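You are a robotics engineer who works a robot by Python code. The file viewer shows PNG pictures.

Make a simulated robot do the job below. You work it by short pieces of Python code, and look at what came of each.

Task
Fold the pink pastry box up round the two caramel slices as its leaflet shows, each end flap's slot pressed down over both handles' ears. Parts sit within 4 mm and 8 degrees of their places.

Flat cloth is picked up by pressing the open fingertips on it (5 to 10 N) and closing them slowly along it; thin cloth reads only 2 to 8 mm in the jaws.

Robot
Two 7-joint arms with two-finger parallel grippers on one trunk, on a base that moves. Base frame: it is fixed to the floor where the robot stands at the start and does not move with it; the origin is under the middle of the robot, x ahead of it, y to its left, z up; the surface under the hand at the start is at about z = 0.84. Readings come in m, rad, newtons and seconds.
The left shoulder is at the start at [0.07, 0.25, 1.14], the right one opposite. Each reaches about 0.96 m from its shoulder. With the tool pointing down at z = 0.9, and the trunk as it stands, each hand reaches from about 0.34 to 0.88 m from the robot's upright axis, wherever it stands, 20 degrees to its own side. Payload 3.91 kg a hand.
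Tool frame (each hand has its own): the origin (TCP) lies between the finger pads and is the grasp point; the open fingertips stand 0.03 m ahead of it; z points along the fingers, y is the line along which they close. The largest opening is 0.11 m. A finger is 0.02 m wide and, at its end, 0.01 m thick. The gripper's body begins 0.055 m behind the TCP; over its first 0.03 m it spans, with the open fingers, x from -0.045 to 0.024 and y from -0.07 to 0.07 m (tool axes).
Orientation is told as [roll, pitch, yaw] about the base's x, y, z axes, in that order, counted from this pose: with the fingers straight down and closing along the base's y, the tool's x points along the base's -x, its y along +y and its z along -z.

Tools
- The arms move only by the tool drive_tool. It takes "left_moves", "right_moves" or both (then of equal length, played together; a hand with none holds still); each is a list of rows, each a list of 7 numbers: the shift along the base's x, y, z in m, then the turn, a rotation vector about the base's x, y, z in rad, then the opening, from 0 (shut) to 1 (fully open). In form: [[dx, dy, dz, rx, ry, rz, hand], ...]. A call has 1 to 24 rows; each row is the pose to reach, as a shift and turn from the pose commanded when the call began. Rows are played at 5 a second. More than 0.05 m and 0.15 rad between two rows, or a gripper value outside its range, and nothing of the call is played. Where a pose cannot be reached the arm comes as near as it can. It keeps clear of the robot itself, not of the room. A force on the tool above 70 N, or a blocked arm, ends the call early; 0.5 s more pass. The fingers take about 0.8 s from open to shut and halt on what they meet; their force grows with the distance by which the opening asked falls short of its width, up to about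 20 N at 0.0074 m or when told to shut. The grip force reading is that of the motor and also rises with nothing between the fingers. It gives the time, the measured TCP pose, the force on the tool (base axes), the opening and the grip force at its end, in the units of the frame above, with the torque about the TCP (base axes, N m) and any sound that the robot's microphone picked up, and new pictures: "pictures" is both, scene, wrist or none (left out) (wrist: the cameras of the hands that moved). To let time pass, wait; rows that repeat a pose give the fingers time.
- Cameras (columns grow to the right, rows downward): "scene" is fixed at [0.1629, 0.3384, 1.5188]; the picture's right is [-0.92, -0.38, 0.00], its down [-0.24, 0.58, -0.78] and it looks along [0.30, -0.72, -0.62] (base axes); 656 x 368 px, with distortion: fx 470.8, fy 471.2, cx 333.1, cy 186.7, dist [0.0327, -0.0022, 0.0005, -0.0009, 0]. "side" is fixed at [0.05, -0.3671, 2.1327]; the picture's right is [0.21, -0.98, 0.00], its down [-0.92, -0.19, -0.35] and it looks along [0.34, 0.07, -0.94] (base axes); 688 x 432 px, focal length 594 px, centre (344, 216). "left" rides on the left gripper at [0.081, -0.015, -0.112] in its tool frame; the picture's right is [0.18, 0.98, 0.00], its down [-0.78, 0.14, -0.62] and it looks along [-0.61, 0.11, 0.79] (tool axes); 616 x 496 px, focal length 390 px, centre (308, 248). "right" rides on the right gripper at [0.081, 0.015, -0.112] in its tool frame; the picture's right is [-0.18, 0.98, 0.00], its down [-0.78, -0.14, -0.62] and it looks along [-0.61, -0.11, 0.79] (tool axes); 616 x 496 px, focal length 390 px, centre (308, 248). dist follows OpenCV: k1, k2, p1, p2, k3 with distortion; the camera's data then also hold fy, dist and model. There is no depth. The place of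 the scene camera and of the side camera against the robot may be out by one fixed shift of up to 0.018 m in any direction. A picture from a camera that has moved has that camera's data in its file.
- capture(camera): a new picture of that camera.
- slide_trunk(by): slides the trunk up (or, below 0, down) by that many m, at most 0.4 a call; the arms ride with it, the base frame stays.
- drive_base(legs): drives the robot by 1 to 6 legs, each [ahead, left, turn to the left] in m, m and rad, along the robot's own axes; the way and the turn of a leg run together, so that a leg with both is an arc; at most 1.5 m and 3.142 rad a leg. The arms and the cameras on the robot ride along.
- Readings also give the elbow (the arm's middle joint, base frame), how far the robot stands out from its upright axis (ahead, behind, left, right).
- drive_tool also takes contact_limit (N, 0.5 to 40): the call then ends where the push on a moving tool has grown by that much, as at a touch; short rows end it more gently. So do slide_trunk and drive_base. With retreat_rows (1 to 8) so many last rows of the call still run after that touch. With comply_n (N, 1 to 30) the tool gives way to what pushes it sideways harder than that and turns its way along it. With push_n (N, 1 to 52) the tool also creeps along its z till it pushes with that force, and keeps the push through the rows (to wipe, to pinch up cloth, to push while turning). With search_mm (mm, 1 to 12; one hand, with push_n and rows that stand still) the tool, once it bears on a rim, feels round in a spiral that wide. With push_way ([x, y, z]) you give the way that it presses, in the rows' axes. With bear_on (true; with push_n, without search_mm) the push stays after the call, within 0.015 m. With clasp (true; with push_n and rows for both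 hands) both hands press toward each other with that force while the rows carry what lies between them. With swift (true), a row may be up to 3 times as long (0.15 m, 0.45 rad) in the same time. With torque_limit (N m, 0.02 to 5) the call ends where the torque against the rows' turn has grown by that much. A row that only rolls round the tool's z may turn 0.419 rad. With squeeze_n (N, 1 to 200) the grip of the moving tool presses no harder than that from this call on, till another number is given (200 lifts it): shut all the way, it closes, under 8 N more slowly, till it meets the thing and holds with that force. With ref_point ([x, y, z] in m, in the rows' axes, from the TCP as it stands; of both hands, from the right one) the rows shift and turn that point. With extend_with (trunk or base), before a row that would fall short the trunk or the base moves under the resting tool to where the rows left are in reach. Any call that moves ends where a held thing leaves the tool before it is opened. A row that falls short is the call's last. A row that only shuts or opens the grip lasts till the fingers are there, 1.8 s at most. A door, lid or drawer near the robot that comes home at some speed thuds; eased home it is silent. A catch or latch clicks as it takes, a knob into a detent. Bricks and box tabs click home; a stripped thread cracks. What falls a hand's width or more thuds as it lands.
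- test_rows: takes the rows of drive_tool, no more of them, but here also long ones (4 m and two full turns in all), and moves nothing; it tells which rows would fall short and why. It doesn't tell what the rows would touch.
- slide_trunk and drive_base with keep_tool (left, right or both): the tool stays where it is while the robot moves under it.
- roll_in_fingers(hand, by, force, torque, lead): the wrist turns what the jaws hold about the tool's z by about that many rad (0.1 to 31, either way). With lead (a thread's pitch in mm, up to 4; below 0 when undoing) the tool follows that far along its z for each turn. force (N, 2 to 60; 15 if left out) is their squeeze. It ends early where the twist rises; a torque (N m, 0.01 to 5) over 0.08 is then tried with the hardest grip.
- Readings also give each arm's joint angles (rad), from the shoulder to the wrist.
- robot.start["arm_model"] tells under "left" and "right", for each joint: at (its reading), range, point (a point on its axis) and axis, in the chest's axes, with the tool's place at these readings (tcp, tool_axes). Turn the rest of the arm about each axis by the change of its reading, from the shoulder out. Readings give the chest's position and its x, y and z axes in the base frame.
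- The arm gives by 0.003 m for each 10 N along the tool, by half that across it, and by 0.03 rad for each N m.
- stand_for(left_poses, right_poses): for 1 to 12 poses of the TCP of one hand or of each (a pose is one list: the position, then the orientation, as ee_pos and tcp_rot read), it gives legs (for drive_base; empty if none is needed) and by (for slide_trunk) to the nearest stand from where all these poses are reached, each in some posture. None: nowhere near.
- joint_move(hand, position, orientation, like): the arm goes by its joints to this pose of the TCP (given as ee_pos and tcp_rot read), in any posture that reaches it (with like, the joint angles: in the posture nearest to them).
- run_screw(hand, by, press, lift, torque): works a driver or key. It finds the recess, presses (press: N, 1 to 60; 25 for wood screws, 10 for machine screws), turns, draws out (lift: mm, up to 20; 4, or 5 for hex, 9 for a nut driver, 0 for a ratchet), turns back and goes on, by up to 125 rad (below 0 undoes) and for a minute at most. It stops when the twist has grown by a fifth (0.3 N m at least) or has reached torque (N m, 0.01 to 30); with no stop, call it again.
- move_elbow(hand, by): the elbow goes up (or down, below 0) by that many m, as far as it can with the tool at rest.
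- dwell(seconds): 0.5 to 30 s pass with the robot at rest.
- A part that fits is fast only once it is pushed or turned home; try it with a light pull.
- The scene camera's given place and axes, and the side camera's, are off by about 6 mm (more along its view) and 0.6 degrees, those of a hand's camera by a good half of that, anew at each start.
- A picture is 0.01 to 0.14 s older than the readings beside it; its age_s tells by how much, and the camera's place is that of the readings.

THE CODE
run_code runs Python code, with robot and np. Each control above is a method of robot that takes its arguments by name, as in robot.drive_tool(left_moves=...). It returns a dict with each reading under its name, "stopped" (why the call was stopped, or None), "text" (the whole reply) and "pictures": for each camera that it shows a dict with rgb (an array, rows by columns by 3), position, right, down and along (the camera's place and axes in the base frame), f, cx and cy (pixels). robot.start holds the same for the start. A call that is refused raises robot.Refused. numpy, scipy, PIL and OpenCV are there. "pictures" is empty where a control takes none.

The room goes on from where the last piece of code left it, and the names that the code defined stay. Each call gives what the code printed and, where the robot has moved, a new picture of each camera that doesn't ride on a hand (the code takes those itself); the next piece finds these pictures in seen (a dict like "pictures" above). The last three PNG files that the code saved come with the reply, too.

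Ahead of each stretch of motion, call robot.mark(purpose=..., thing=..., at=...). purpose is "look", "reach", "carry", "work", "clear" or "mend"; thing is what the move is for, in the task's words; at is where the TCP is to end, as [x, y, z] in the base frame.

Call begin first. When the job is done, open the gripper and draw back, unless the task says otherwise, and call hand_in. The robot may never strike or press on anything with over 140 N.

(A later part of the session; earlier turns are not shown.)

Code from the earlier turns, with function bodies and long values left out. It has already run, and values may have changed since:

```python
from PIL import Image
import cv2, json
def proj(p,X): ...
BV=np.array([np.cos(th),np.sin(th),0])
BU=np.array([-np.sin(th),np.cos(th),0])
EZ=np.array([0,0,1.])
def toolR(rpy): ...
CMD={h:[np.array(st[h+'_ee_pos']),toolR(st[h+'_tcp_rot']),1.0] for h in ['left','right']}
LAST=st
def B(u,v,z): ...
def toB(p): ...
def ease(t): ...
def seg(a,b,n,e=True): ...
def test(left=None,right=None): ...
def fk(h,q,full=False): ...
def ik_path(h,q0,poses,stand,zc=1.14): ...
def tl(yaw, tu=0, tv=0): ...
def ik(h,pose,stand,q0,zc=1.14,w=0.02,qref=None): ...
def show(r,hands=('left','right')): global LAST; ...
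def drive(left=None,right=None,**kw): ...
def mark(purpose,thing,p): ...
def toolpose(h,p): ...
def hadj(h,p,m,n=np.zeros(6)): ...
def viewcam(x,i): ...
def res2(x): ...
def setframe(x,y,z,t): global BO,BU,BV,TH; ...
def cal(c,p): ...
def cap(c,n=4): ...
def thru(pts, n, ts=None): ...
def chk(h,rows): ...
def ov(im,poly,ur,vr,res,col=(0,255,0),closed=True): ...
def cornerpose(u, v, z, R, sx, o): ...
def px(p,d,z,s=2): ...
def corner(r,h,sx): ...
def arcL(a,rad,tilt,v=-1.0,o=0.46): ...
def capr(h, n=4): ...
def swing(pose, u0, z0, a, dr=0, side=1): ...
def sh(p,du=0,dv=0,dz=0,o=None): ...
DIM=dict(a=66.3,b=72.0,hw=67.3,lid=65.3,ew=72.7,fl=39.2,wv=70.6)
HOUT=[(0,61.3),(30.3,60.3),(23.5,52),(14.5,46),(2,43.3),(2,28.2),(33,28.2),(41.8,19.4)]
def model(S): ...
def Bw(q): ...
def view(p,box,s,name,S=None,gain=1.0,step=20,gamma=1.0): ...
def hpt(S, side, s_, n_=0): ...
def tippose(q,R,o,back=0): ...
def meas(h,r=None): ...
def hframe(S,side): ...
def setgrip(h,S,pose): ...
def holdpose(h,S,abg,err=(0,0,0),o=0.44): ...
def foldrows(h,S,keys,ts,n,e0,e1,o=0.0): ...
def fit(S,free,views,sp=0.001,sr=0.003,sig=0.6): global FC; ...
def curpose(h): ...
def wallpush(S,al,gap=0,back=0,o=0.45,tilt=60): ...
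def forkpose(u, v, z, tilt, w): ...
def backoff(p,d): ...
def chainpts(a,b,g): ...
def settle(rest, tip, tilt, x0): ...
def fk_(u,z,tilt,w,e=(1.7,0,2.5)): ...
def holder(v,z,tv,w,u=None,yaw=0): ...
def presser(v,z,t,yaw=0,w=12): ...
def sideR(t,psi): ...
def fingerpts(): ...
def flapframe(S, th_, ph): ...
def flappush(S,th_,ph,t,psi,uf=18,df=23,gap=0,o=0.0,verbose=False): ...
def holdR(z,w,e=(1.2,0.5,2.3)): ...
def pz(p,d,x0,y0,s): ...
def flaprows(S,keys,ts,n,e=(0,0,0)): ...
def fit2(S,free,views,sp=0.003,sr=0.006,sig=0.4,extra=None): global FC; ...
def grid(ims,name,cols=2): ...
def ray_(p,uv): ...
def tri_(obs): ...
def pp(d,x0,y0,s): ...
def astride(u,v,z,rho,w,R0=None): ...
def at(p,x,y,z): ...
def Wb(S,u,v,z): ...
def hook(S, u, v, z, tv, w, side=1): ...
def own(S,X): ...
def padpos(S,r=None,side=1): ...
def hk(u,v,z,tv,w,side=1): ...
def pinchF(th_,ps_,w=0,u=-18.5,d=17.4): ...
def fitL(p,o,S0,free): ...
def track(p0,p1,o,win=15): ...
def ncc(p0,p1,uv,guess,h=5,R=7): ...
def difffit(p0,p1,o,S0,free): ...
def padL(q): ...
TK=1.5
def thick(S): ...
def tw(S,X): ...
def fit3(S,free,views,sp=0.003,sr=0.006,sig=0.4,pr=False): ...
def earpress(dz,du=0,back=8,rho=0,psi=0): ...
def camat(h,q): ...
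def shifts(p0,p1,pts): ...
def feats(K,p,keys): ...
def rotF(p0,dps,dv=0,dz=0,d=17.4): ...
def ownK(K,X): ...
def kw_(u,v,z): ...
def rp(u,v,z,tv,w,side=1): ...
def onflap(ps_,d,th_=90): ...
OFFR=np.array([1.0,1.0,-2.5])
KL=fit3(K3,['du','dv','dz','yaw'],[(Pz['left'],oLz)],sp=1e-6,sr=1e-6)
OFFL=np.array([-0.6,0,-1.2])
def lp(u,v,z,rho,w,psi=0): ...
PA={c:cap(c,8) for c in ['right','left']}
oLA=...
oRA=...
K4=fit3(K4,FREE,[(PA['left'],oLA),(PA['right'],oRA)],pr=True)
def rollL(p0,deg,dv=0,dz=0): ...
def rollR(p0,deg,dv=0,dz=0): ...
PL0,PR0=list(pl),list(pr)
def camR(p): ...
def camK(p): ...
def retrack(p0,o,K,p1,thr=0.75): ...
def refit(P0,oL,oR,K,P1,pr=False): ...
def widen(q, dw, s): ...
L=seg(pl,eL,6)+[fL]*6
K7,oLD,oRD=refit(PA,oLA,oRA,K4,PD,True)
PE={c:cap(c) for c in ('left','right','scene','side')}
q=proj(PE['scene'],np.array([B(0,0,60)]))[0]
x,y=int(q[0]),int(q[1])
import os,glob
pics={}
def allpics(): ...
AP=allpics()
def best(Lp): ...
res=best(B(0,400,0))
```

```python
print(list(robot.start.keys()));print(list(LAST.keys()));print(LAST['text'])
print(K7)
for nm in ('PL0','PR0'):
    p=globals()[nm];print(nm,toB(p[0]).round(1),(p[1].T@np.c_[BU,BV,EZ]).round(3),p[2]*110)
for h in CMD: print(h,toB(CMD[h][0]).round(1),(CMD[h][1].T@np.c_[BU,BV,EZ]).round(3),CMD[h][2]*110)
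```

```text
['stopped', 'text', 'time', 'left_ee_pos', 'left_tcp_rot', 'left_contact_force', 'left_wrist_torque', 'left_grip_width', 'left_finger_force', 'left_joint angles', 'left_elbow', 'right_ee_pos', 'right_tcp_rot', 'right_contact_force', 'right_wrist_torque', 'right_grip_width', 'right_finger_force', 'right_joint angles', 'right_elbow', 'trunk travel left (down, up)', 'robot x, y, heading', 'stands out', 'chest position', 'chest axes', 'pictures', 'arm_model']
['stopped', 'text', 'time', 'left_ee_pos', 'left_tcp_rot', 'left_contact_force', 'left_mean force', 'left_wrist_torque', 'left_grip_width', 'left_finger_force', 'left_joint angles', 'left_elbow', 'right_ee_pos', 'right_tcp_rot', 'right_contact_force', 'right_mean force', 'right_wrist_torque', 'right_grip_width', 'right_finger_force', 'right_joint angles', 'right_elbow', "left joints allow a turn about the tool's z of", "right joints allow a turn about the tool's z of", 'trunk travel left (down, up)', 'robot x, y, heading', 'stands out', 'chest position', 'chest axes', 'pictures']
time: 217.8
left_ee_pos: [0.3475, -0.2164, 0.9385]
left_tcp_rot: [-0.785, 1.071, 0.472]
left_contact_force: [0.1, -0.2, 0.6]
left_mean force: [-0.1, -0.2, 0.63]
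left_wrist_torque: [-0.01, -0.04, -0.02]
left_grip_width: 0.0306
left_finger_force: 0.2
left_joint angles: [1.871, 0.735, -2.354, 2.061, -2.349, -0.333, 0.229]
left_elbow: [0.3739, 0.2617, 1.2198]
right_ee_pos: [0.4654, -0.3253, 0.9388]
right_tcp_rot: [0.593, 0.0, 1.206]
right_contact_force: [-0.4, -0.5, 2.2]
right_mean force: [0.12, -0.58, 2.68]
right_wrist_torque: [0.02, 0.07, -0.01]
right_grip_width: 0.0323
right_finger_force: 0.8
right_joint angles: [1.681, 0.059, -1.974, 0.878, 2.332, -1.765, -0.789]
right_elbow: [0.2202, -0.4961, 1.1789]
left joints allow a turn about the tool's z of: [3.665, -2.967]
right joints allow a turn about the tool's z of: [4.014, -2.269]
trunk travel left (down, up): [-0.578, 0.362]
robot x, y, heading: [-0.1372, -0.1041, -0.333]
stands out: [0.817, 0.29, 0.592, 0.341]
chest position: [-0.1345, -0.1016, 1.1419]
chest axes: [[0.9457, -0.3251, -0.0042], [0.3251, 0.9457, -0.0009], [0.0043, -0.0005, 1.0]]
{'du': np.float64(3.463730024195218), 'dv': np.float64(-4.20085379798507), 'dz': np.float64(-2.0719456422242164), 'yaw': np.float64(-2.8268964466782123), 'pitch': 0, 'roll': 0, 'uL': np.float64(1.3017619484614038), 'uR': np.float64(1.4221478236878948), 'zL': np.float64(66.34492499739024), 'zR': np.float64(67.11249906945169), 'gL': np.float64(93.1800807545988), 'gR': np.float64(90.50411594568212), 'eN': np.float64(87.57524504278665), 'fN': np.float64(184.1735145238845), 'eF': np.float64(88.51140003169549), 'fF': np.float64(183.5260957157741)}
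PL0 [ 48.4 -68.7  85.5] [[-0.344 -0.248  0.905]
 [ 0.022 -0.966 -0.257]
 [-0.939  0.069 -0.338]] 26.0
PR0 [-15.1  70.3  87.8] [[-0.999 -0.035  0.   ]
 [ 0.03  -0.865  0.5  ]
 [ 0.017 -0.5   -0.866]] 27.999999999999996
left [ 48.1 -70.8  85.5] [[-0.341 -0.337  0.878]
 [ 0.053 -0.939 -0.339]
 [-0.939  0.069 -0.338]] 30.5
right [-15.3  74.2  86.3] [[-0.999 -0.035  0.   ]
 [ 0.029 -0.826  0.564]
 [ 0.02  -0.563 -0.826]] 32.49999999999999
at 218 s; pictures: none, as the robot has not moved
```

```python
def tipsL(q):
    return [toB(q[0]+q[1]@np.array([-0.010,s*q[2]*0.055,0.030])).round(1) for s in (-1,1)]
def tipsR(q):
    return [toB(q[0]+q[1]@np.array([0,s*q[2]*0.055,0.030])).round(1) for s in (1,-1)]
def meas(h,r=None):
    r=r or LAST;return [np.array(r[h+'_ee_pos']),toolR(r[h+'_tcp_rot']),r[h+'_grip_width']/0.11]
print('L flap tip, wall tip')
for n,q in (('PL0',PL0),('lvl',rollL(PL0,5,2.2)),('cmd',CMD['left']),('meas',meas('left'))): print(n,tipsL(q))
print('R flap tip, wall tip')
for n,q in (('PR0',PR0),('lvl',rollR(PR0,4.6,-1.3)),('cmd',CMD['right']),('meas',meas('right'))): print(n,tipsR(q))
print(HOUT,DIM,TK)
print(OFFL,OFFR,KL)
```

```text
L flap tip, wall tip
PL0 [array([ 23.4, -51.6,  69.6]), array([ 24. , -76.7,  63. ])]
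lvl [array([ 22.6, -50.1,  71.7]), array([ 23.9, -74.5,  63. ])]
cmd [array([ 22.5, -51.1,  71.8]), array([ 24.1, -79.7,  61.4])]
meas [array([ 24.9, -52.7,  71.6]), array([ 26.4, -81.5,  61.2])]
R flap tip, wall tip
PR0 [array([-14.2,  43.2,  68.9]), array([-15. ,  67.5,  54.9])]
lvl [array([-14.2,  43.1,  70.7]), array([-15. ,  66.2,  54.9])]
cmd [array([-14.2,  43.8,  70.6]), array([-15.1,  70.7,  52.3])]
meas [array([-13.6,  43.9,  69.8]), array([-14.6,  70.7,  51.8])]
[(0, 61.3), (30.3, 60.3), (23.5, 52), (14.5, 46), (2, 43.3), (2, 28.2), (33, 28.2), (41.8, 19.4)] {'a': 66.3, 'b': 72.0, 'hw': 67.3, 'lid': 65.3, 'ew': 72.7, 'fl': 39.2, 'wv': 70.6} 1.5
[-0.6  0.  -1.2] [ 1.   1.  -2.5] {'du': np.float64(5.112662727992455), 'dv': np.float64(-4.813893920078173), 'dz': np.float64(0.2965886525235664), 'yaw': np.float64(-1.7019210171476455), 'pitch': 0, 'roll': 0, 'uL': np.float64(1.8453428436298875), 'uR': np.float64(1.8993559485091533), 'zL': np.float64(64.37345257604532), 'zR': np.float64(65.42274791459047), 'gL': np.float64(92.87783875325741), 'gR': np.float64(92.00903119495257), 'eN': np.float64(84.35115483801823), 'fN': np.float64(146.53177873272153), 'eF': np.float64(90.29989798479777), 'fF': np.float64(186.00745203441656)}
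at 218 s; pictures: none, as the robot has not moved
```

```python
tl_=sh(CMD['left'],0,3.0,1.3);tr_=sh(CMD['right'],0,-2.3,1.3)
mark('work','end flaps, slots down over the ears',tl_[0])
r=drive(left=seg(CMD['left'],tl_,4)+[tl_]*4,right=seg(CMD['right'],tr_,4)+[tr_]*4)
print(tipsL(meas('left')),tipsR(meas('right')))
PF={c:cap(c) for c in ('left','right')}
view(PF['left'],(0,40,450,310),3,'l.png',None,1.6)
view(PF['right'],(150,0,616,330),3,'r.png',None,1.8)
K8,_,_=refit(PA,oLA,oRA,K4,PF)
```

```text
t 219.5 stopped: None
left B [ 47.  -69.3  86.6] z [-0.939  0.071 -0.338] y [ 0.05  -0.94  -0.338] F [ 0.6 -0.1  1.3] T [-0.013 -0.038 -0.02 ] w 0.0307 g 0.2 q [ 1.87  0.73 -2.35  2.05 -2.35 -0.34  0.24]
right B [-14.2  71.7  87.7] z [ 0.022 -0.558 -0.83 ] y [ 0.031 -0.829  0.558] F [-0.16 -0.16  1.1 ] T [0. 0. 0.] w 0.0323 g 0.1 q [ 1.68  0.06 -1.97  0.89  2.33 -1.76 -0.78]
  > left_mean force: [-0.2, -0.12, 0.48]
  > right_mean force: [-0.12, -0.28, 1.16]
  > left joints allow a turn about the tool's z of: [3.665, -2.967]
  > right joints allow a turn about the tool's z of: [4.014, -2.269]
   left err [-1.1 -1.4 -0.3] [ 0.002 -0.     0.003]
   right err [ 1.1 -0.1  0.1] [-0.007  0.001 -0.003]
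[array([ 21.5, -49.4,  72.8]), array([ 23. , -78.2,  62.5])] [array([-13. ,  41.6,  71.8]), array([-14. ,  68.4,  53.8])]
8 24 11 17
rms 0.72 {'du': '4.1+-2.2', 'dv': '-2.3+-2.2', 'dz': '1.0+-2.3', 'yaw': '-3.1+-0.3', 'uL': '-0.4+-10.0', 'uR': '2.6+-0.4', 'zL': '60.9+-0.9', 'zR': '70.8+-0.5', 'gL': '95.6+-17.3', 'gR': '88.3+-0.5', 'eN': '86.7+-0.6', 'fN': '179.1+-0.5', 'eF': '90.5+-0.4', 'fF': '183.2+-2.4'} [ 0.  -0.1 -0.4 -0.6 -0.8 -0.  -0.   0.1  0.4  0.3  0.3 -0. ]
at 220 s; pictures: scene, side, l.png, r.png
```

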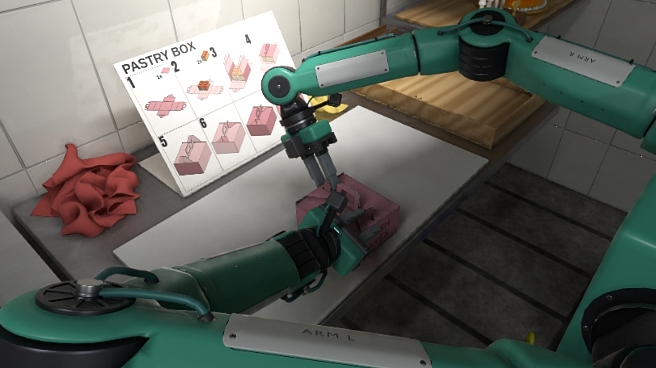

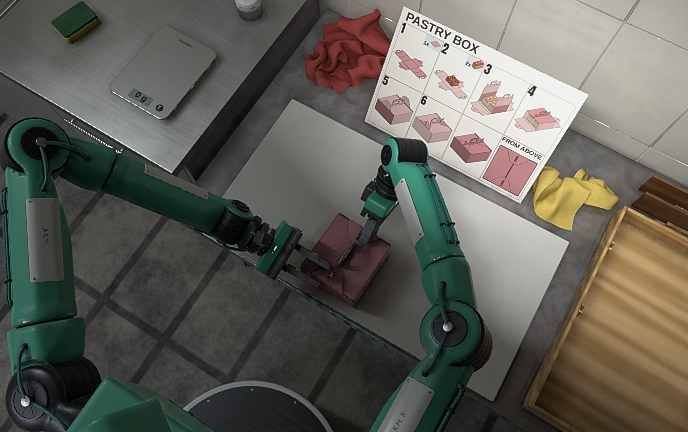

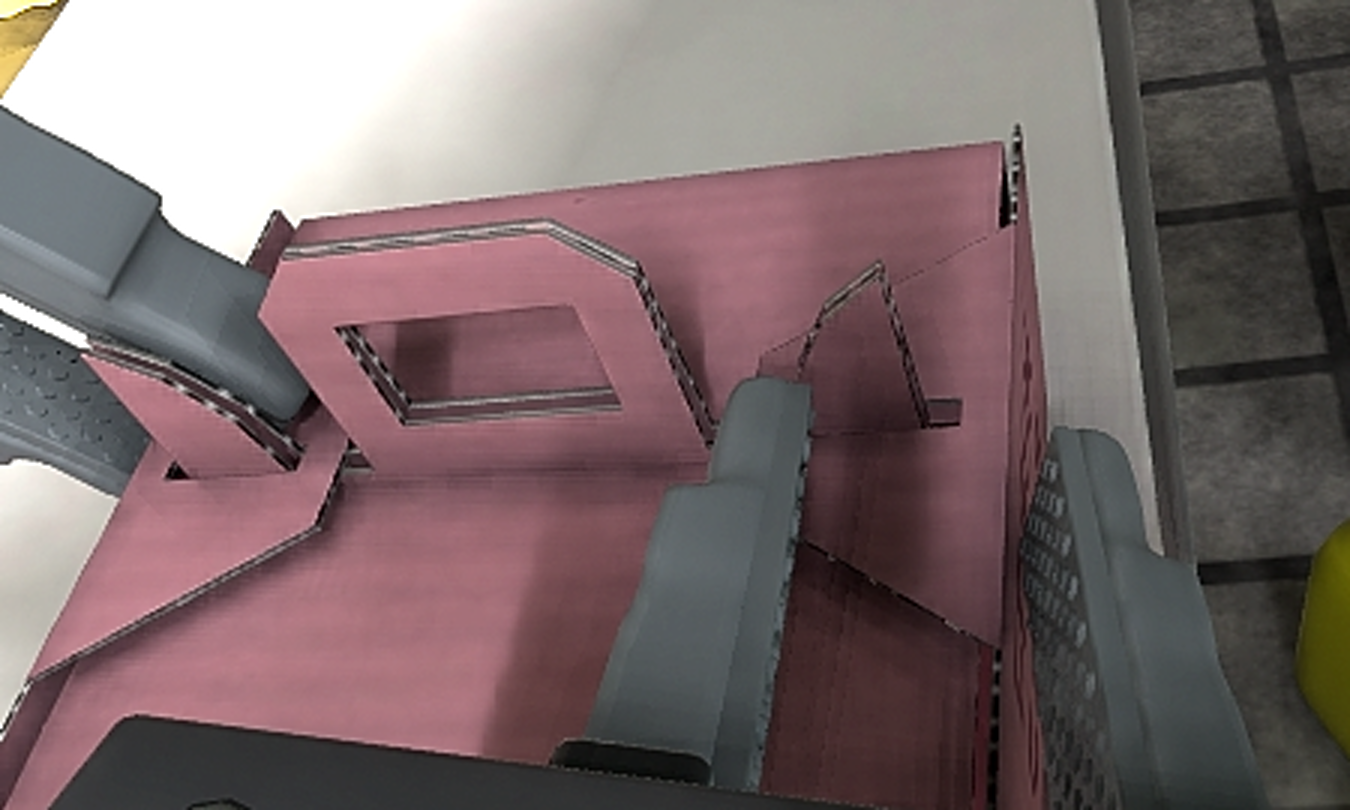

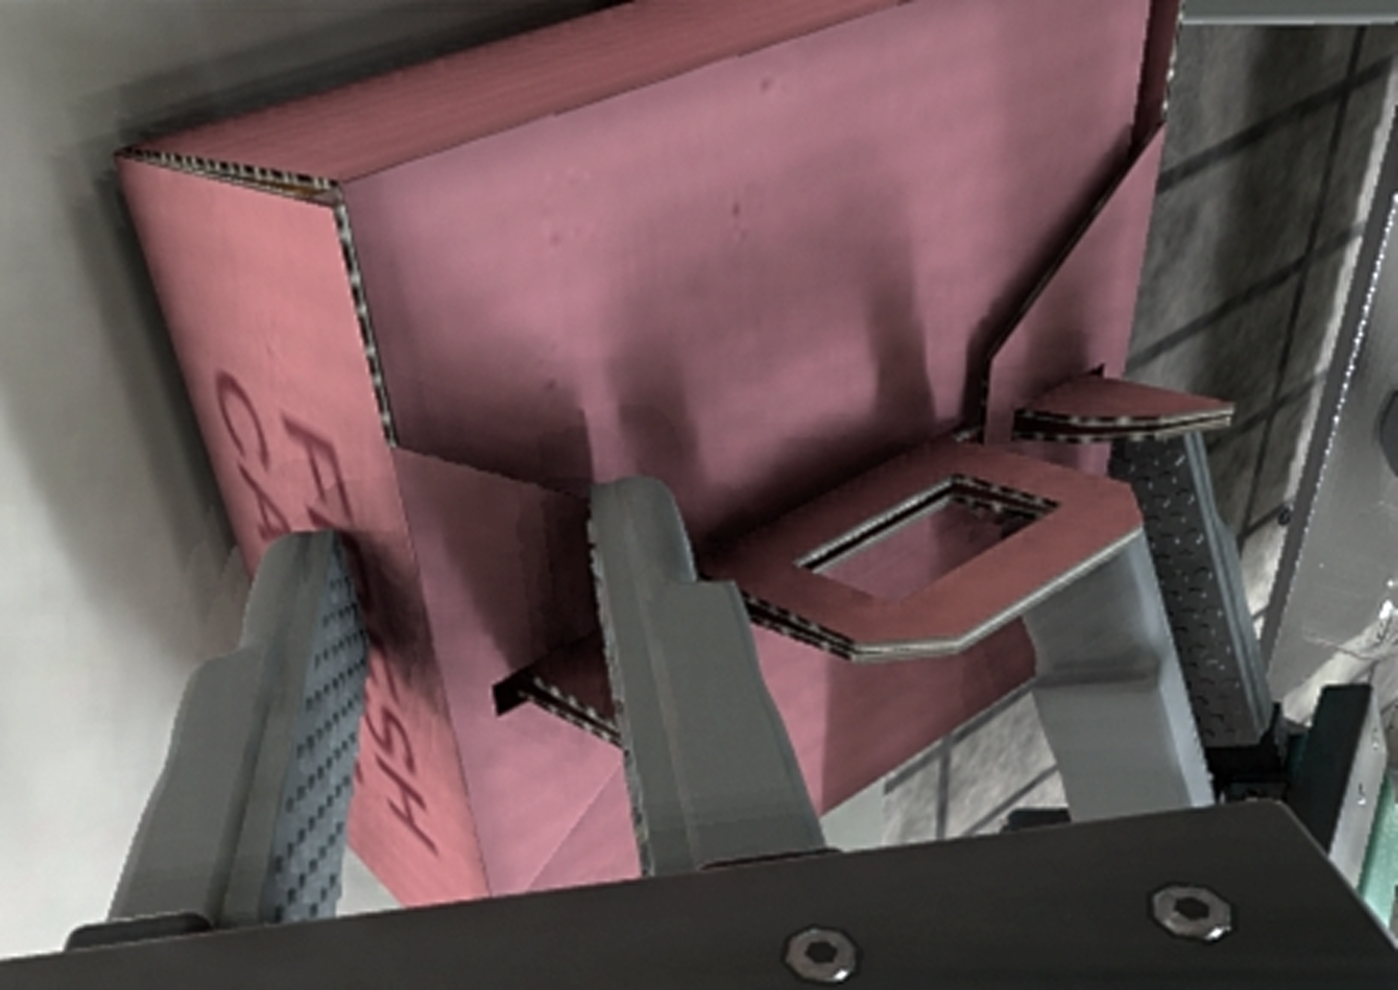

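```python
KE,oLE,oRE=refit(PA,oLA,oRA,K4,PE,True)
K8,oLF,oRF=refit(PE,oLE,oRE,KE,PF,True)
def dots(p,o,box,s,name,gain=1.6):
    x0,y0,x1,y1=box
    a=np.clip(p['rgb']*gain,0,255).astype(np.uint8)
    im=cv2.resize(a[y0:y1,x0:x1],None,fx=s,fy=s,interpolation=cv2.INTER_CUBIC).copy()
    for k,uv in o.items():
        q=(np.array(uv)-[x0,y0]+0.5)*s-0.5
        cv2.circle(im,tuple(q.round().astype(int)),3,(0,255,0),1);cv2.putText(im,k[0]+''.join('+' if a>0 else '-' if a<0 else '0' for a in k[1:]),tuple((q+[5,-5]).astype(int)),0,0.4,(255,255,0),1)
    Image.fromarray(im).save(name)
dots(PA['left'],oLA,(0,40,450,310),3,'a.png')
dots(PF['left'],oLF,(0,40,450,310),3,'l.png');dots(PF['right'],oRF,(150,0,616,330),3,'r.png',1.8)
```

```text
13 24 12 17
rms 1.62 {'du': '3.5+-2.2', 'dv': '-4.2+-2.2', 'dz': '-2.1+-2.4', 'yaw': '-2.8+-0.3', 'uL': '1.3+-0.5', 'uR': '1.4+-0.4', 'zL': '66.4+-0.6', 'zR': '67.1+-0.5', 'gL': '93.2+-0.6', 'gR': '90.5+-0.5', 'eN': '87.6+-0.5', 'fN': '184.2+-0.5', 'eF': '88.5+-0.4', 'fF': '183.4+-0.6'} [-0.3  0.2  0.7  1.8 -0.3 -0.4  0.3 -0.2 -0.6 -0.1 -0.3  0.3]
[(('ch', 1, 1, 1), [-0.2, 1.6]), (('w', -1, 1, 1), [1.7, 0.5]), (('ew', -1, 1, 0), [-2.3, -0.1]), (('ft', 1, 1, 1), [-1.6, 0.5]), (('s0', -1, 1, 1), [1.2, -1.7]), (('ft', -1, -1, 1), [-1.3, 0.5]), (('s0', 1, -1, 1), [7.1, -0.4]), (('s0', -1, 1, 1), [0.4, -1.3]), (('hole0', -1, 1, 1), [-1.0, -0.2]), (('top', -1, -1, 1), [1.1, -0.5]), (('s1', -1, -1, 1), [-0.1, 7.2]), (('s0', -1, -1, 1), [-0.5, -1.3])]
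13 13 12 12
rms 1.70 {'du': '3.1+-2.2', 'dv': '-4.9+-2.3', 'dz': '-2.9+-2.4', 'yaw': '-2.8+-0.3', 'uL': '1.5+-0.7', 'uR': '1.2+-0.5', 'zL': '69.1+-0.7', 'zR': '68.8+-0.6', 'gL': '92.0+-0.8', 'gR': '90.5+-0.7', 'eN': '88.4+-0.6', 'fN': '180.8+-0.5', 'eF': '88.2+-0.6', 'fF': '180.3+-0.6'} [-0.3  0.2  0.7  2.9 -0.2 -0.8  0.3 -0.2 -0.7  0.1  0.4  0.7]
[(('top', 1, 1, 1), [0.9, -0.9]), (('ch', 1, 1, 1), [-1.1, 2.8]), (('w', -1, 1, 1), [1.5, 0.7]), (('ew', -1, 1, 0), [-2.9, -0.1]), (('ft', 1, 1, 1), [-1.5, 0.6]), (('s0', -1, 1, 1), [1.3, -2.6]), (('ft', -1, -1, 1), [-1.6, 0.7]), (('s0', 1, -1, 1), [4.7, -0.6]), (('s0', -1, 1, 1), [0.3, -1.5]), (('hole0', -1, 1, 1), [-1.0, -0.5]), (('hole0', -1, -1, 1), [-1.2, 0.1]), (('top', -1, -1, 1), [3.1, -1.5]), (('top', -1, 1, 1), [-0.0, 1.5]), (('s1', -1, -1, 1), [0.1, 7.8]), (('s0', -1, -1, 1), [-0.4, -1.3])]
at 220 s; pictures: a.png, l.png, r.png
```

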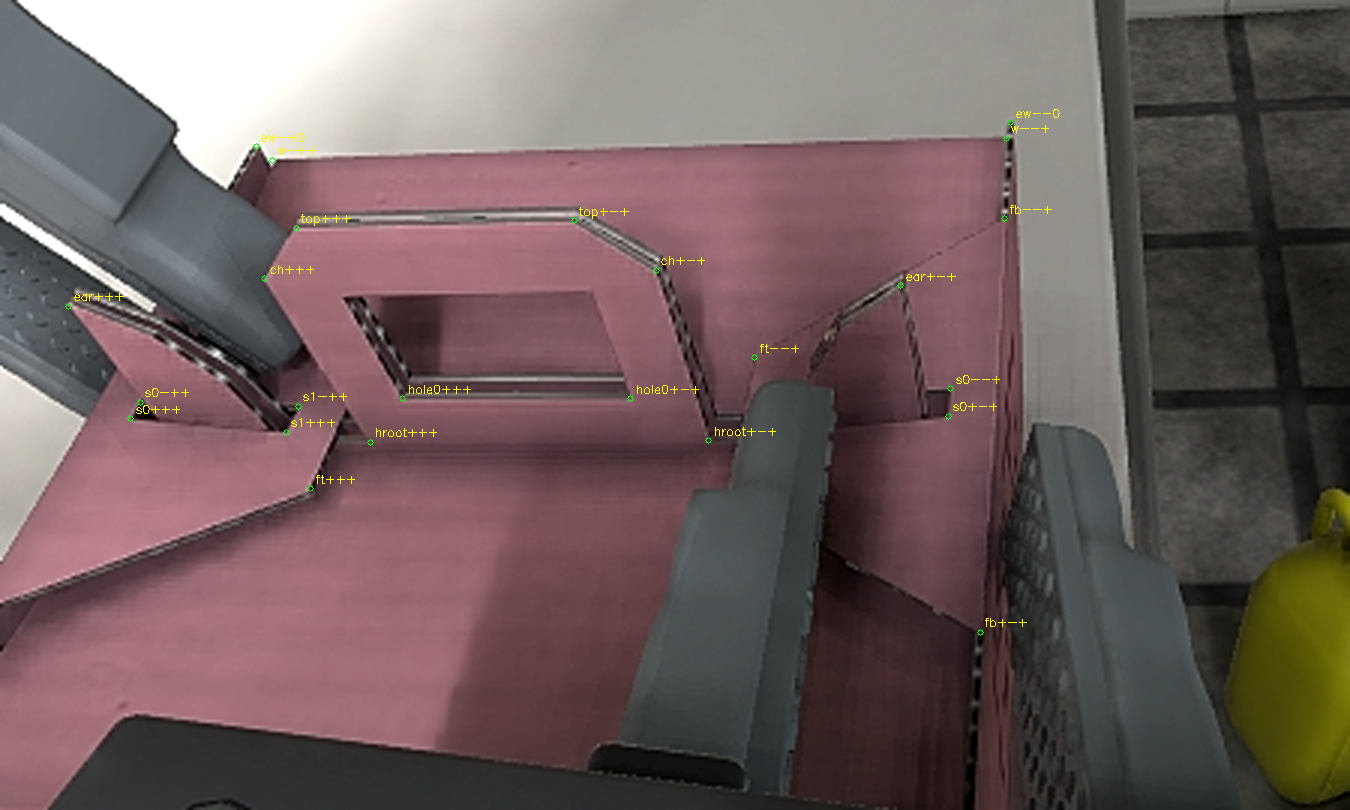

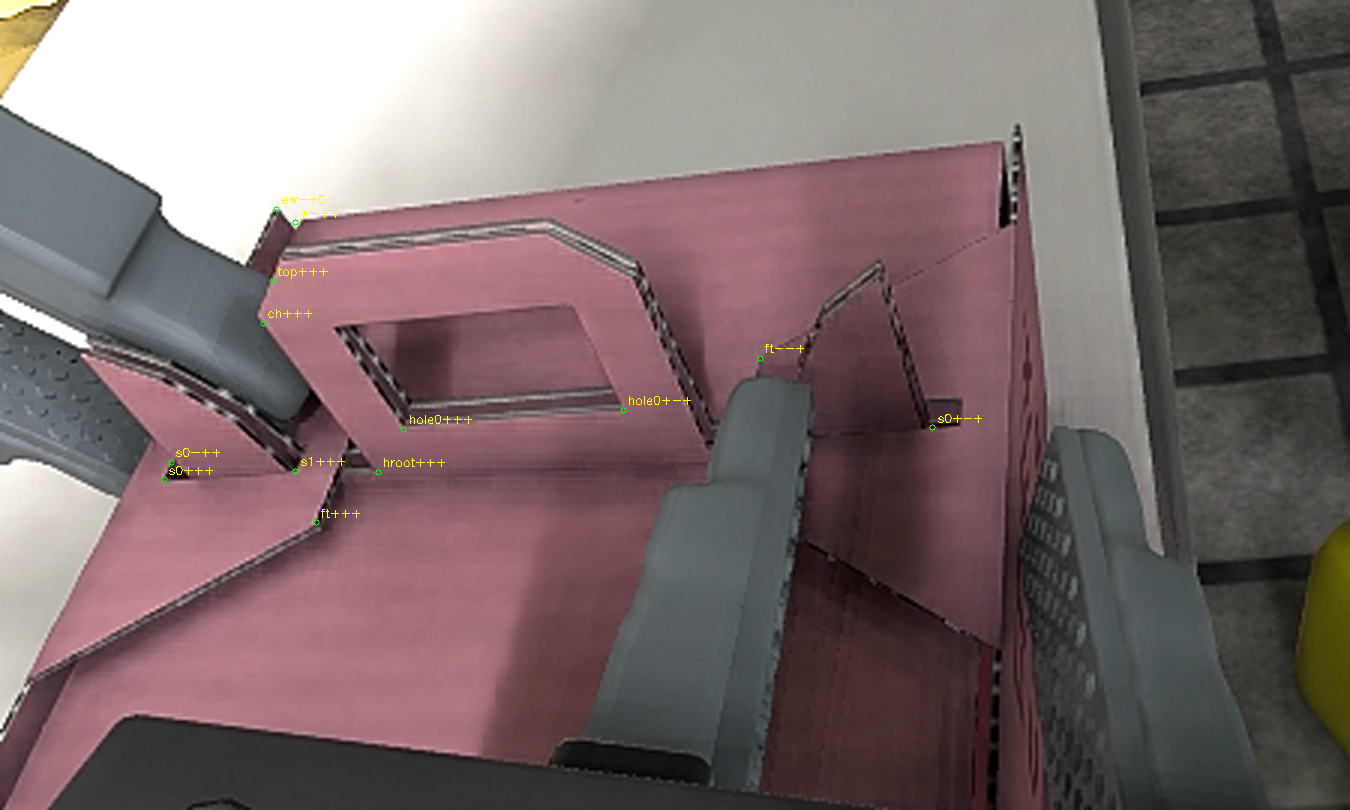

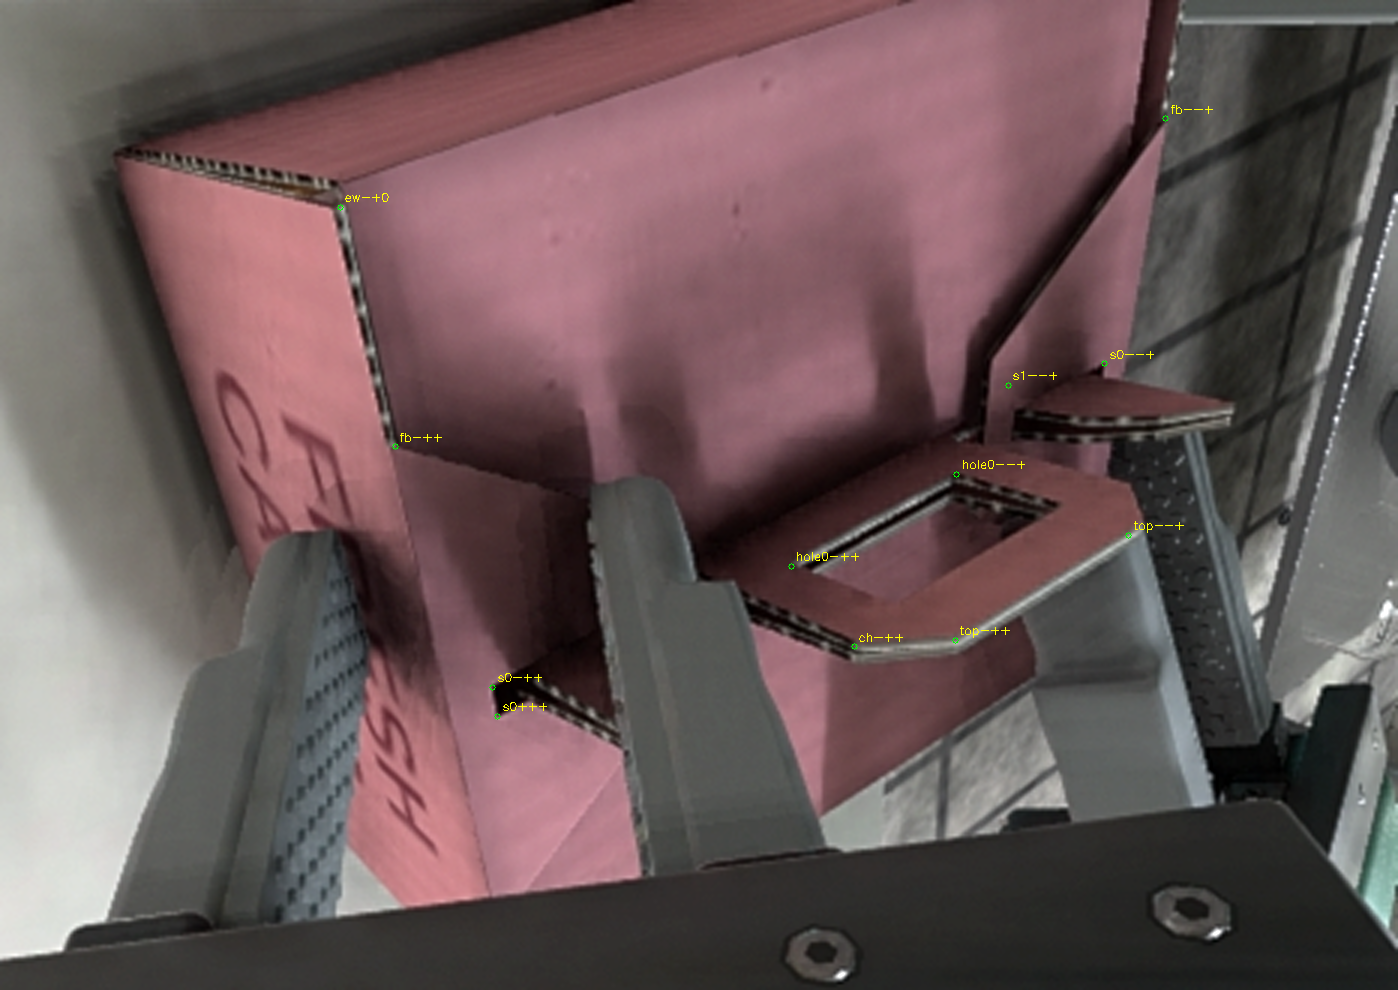

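```python
tl_=sh(CMD['left'],0,1.5,0.3);tr_=sh(CMD['right'],0,-2.2,0.3)
mark('work','end flaps, slots down over the ears',tl_[0])
r=drive(left=seg(CMD['left'],tl_,3)+[tl_]*4,right=seg(CMD['right'],tr_,3)+[tr_]*4)
print(tipsL(meas('left')),tipsR(meas('right')))
PG={c:cap(c) for c in ('left','right')}
view(PG['left'],(0,40,450,310),3,'l.png',None,1.6)
view(PG['right'],(150,0,616,330),3,'r.png',None,1.8)
```

```text
t 221.0 stopped: None
left B [ 49.1 -67.6  87. ] z [-0.938  0.072 -0.339] y [ 0.049 -0.94  -0.337] F [-0.13 -0.06  0.2 ] T [-0.009  0.003  0.02 ] w 0.0307 g 0.7 q [ 1.88  0.72 -2.36  2.05 -2.35 -0.34  0.24]
right B [-14.8  69.1  87.7] z [ 0.022 -0.558 -0.83 ] y [ 0.031 -0.829  0.558] F [-1.07  1.21  1.6 ] T [-0.01  -0.028  0.   ] w 0.0325 g 1.0 q [ 1.69  0.07 -1.97  0.91  2.33 -1.75 -0.77]
  > left_mean force: [-0.45, -0.1, 0.14]
  > right_mean force: [1.25, -1.24, 1.74]
  > left joints allow a turn about the tool's z of: [3.665, -2.967]
  > right joints allow a turn about the tool's z of: [4.014, -2.269]
   left err [ 1.1 -1.2 -0.2] [0.002 0.001 0.004]
   right err [ 0.4 -0.6 -0.2] [-0.007  0.001 -0.003]
[array([ 23.7, -47.7,  73.2]), array([ 25.2, -76.5,  62.8])] [array([-13.7,  38.9,  71.8]), array([-14.7,  65.9,  53.7])]
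at 221 s; pictures: scene, side, l.png, r.png
```

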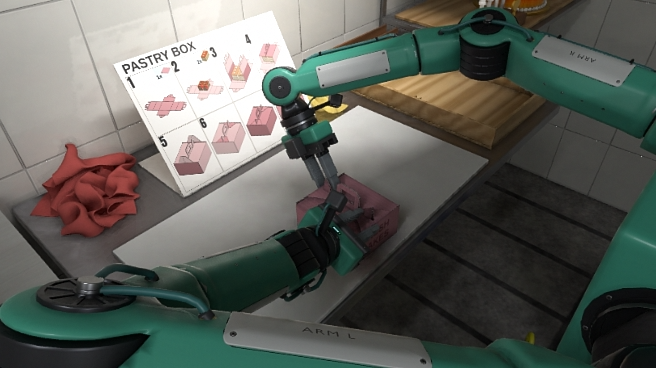

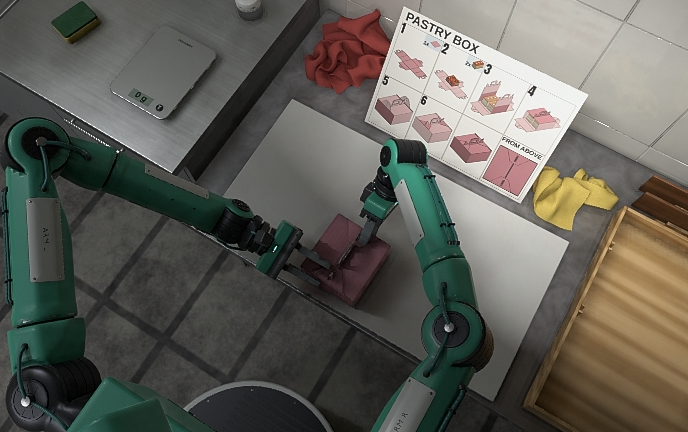

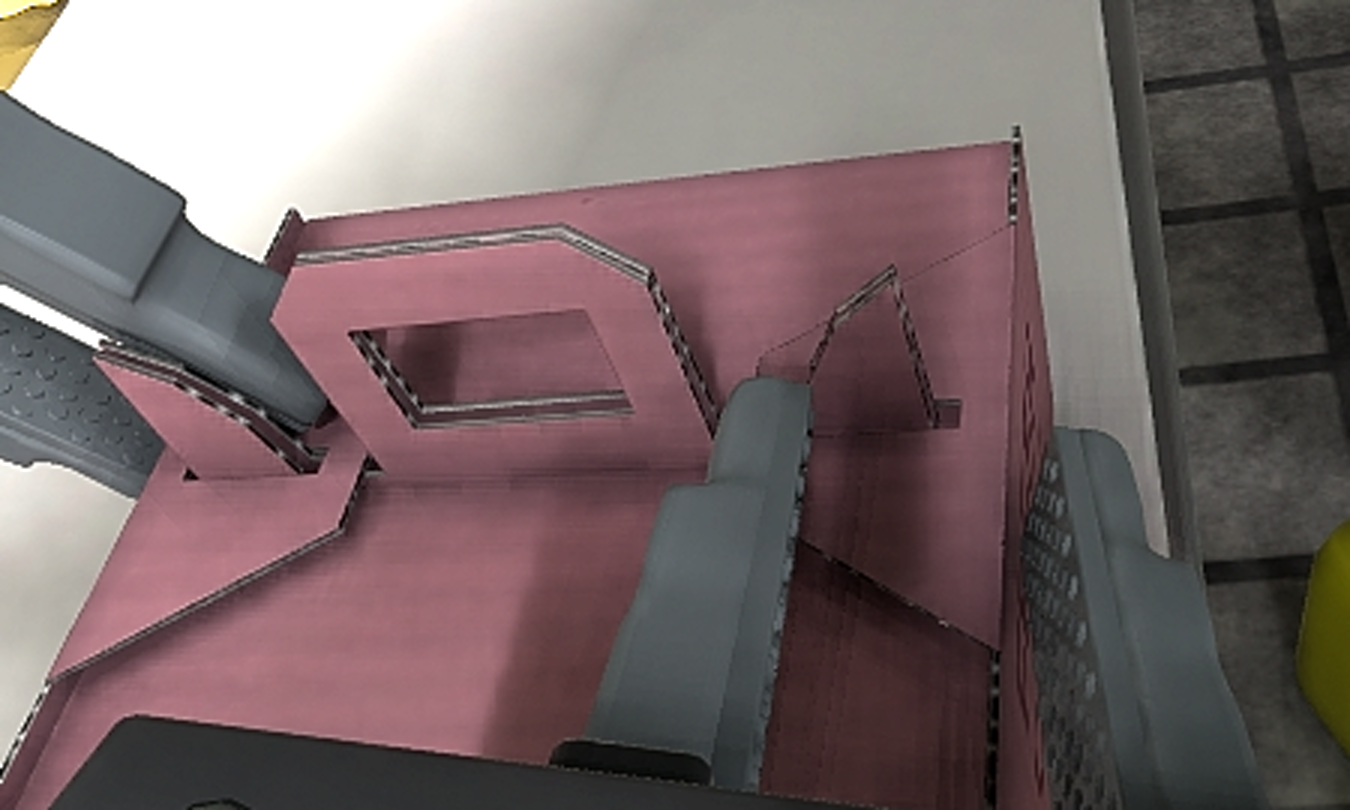

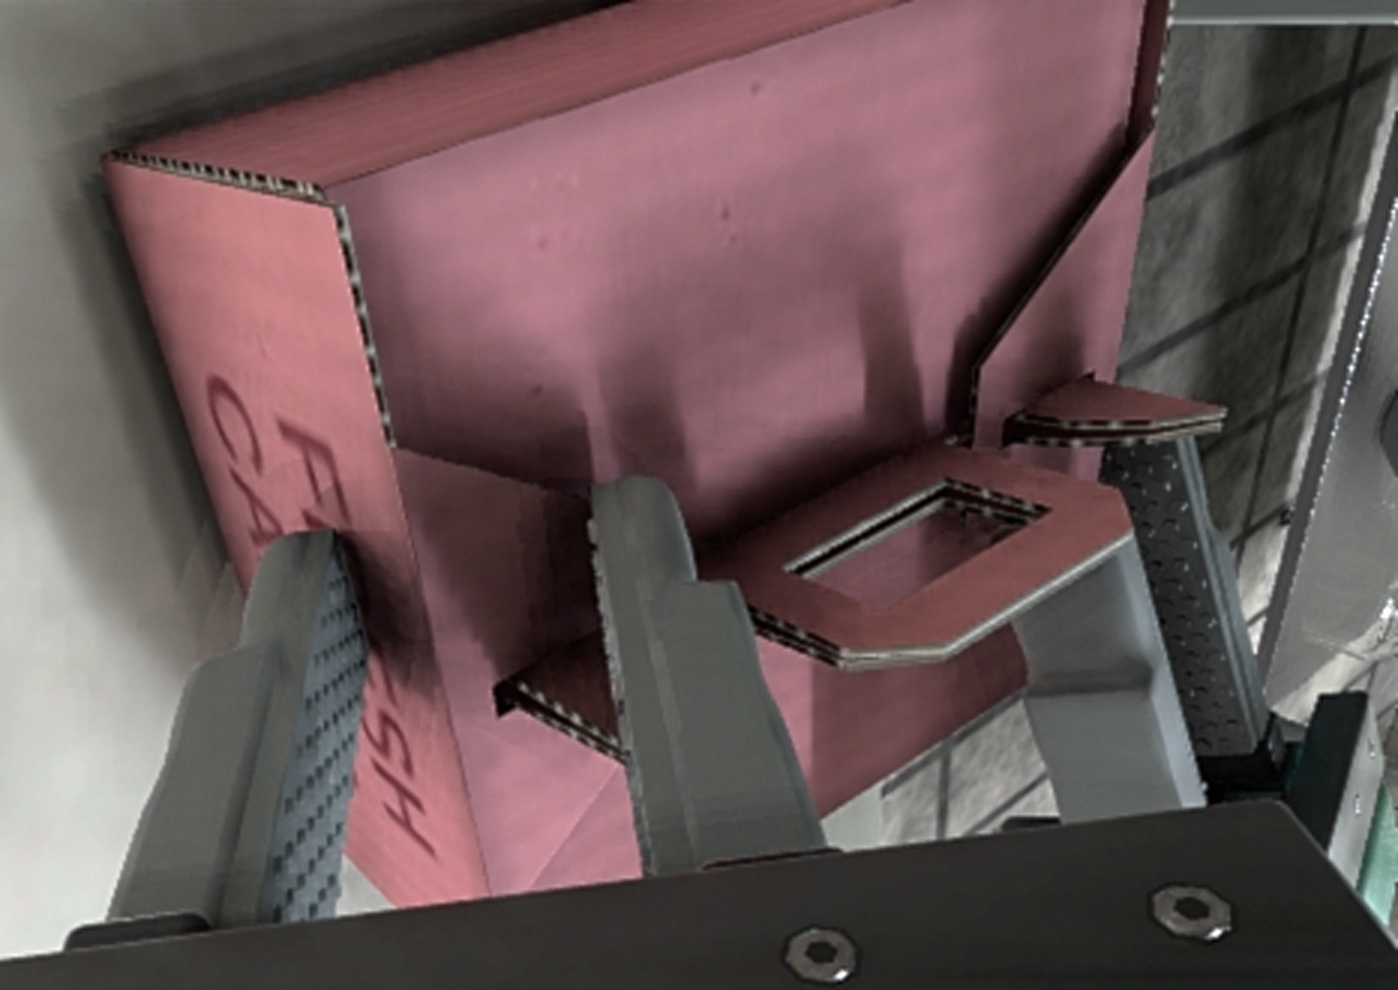

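```python
tl_=sh(CMD['left'],0,0,1.8);tr_=sh(CMD['right'],0,0.7,2.0)
mark('work','end flaps, check that they hold',tl_[0])
r=drive(left=seg(CMD['left'],tl_,5)+[tl_]*4,right=seg(CMD['right'],tr_,5)+[tr_]*4)
print(tipsL(meas('left')),tipsR(meas('right')))
PH={c:cap(c) for c in ('left','right')}
view(PH['left'],(0,40,450,310),3,'l.png',None,1.6)
view(PH['right'],(150,0,616,330),3,'r.png',None,1.8)
```

```text
t 222.9 stopped: None
left B [ 48.7 -67.4  88.9] z [-0.938  0.072 -0.339] y [ 0.049 -0.94  -0.337] F [ 0.57 -0.51  1.1 ] T [-0.013 -0.006  0.   ] w 0.0307 g 0.5 q [ 1.89  0.72 -2.36  2.05 -2.35 -0.34  0.24]
right B [-14.2  70.   90.9] z [ 0.022 -0.558 -0.83 ] y [ 0.031 -0.829  0.558] F [ 0.82 -0.38 -0.1 ] T [0.035 0.009 0.02 ] w 0.0323 g 0.1 q [ 1.69  0.07 -1.97  0.91  2.33 -1.76 -0.77]
  > left_mean force: [-0.59, 0.75, 0.0]
  > right_mean force: [0.04, -0.4, 0.33]
  > left joints allow a turn about the tool's z of: [3.665, -2.967]
  > right joints allow a turn about the tool's z of: [4.014, -2.269]
   left err [ 0.6 -1.1 -0.1] [0.002 0.001 0.004]
   right err [ 1.1 -0.3  1. ] [-0.007  0.001 -0.003]
[array([ 23.2, -47.5,  75.1]), array([ 24.7, -76.4,  64.7])] [array([-13. ,  39.9,  75. ]), array([-14. ,  66.7,  57. ])]
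at 223 s; pictures: scene, side, l.png, r.png
```

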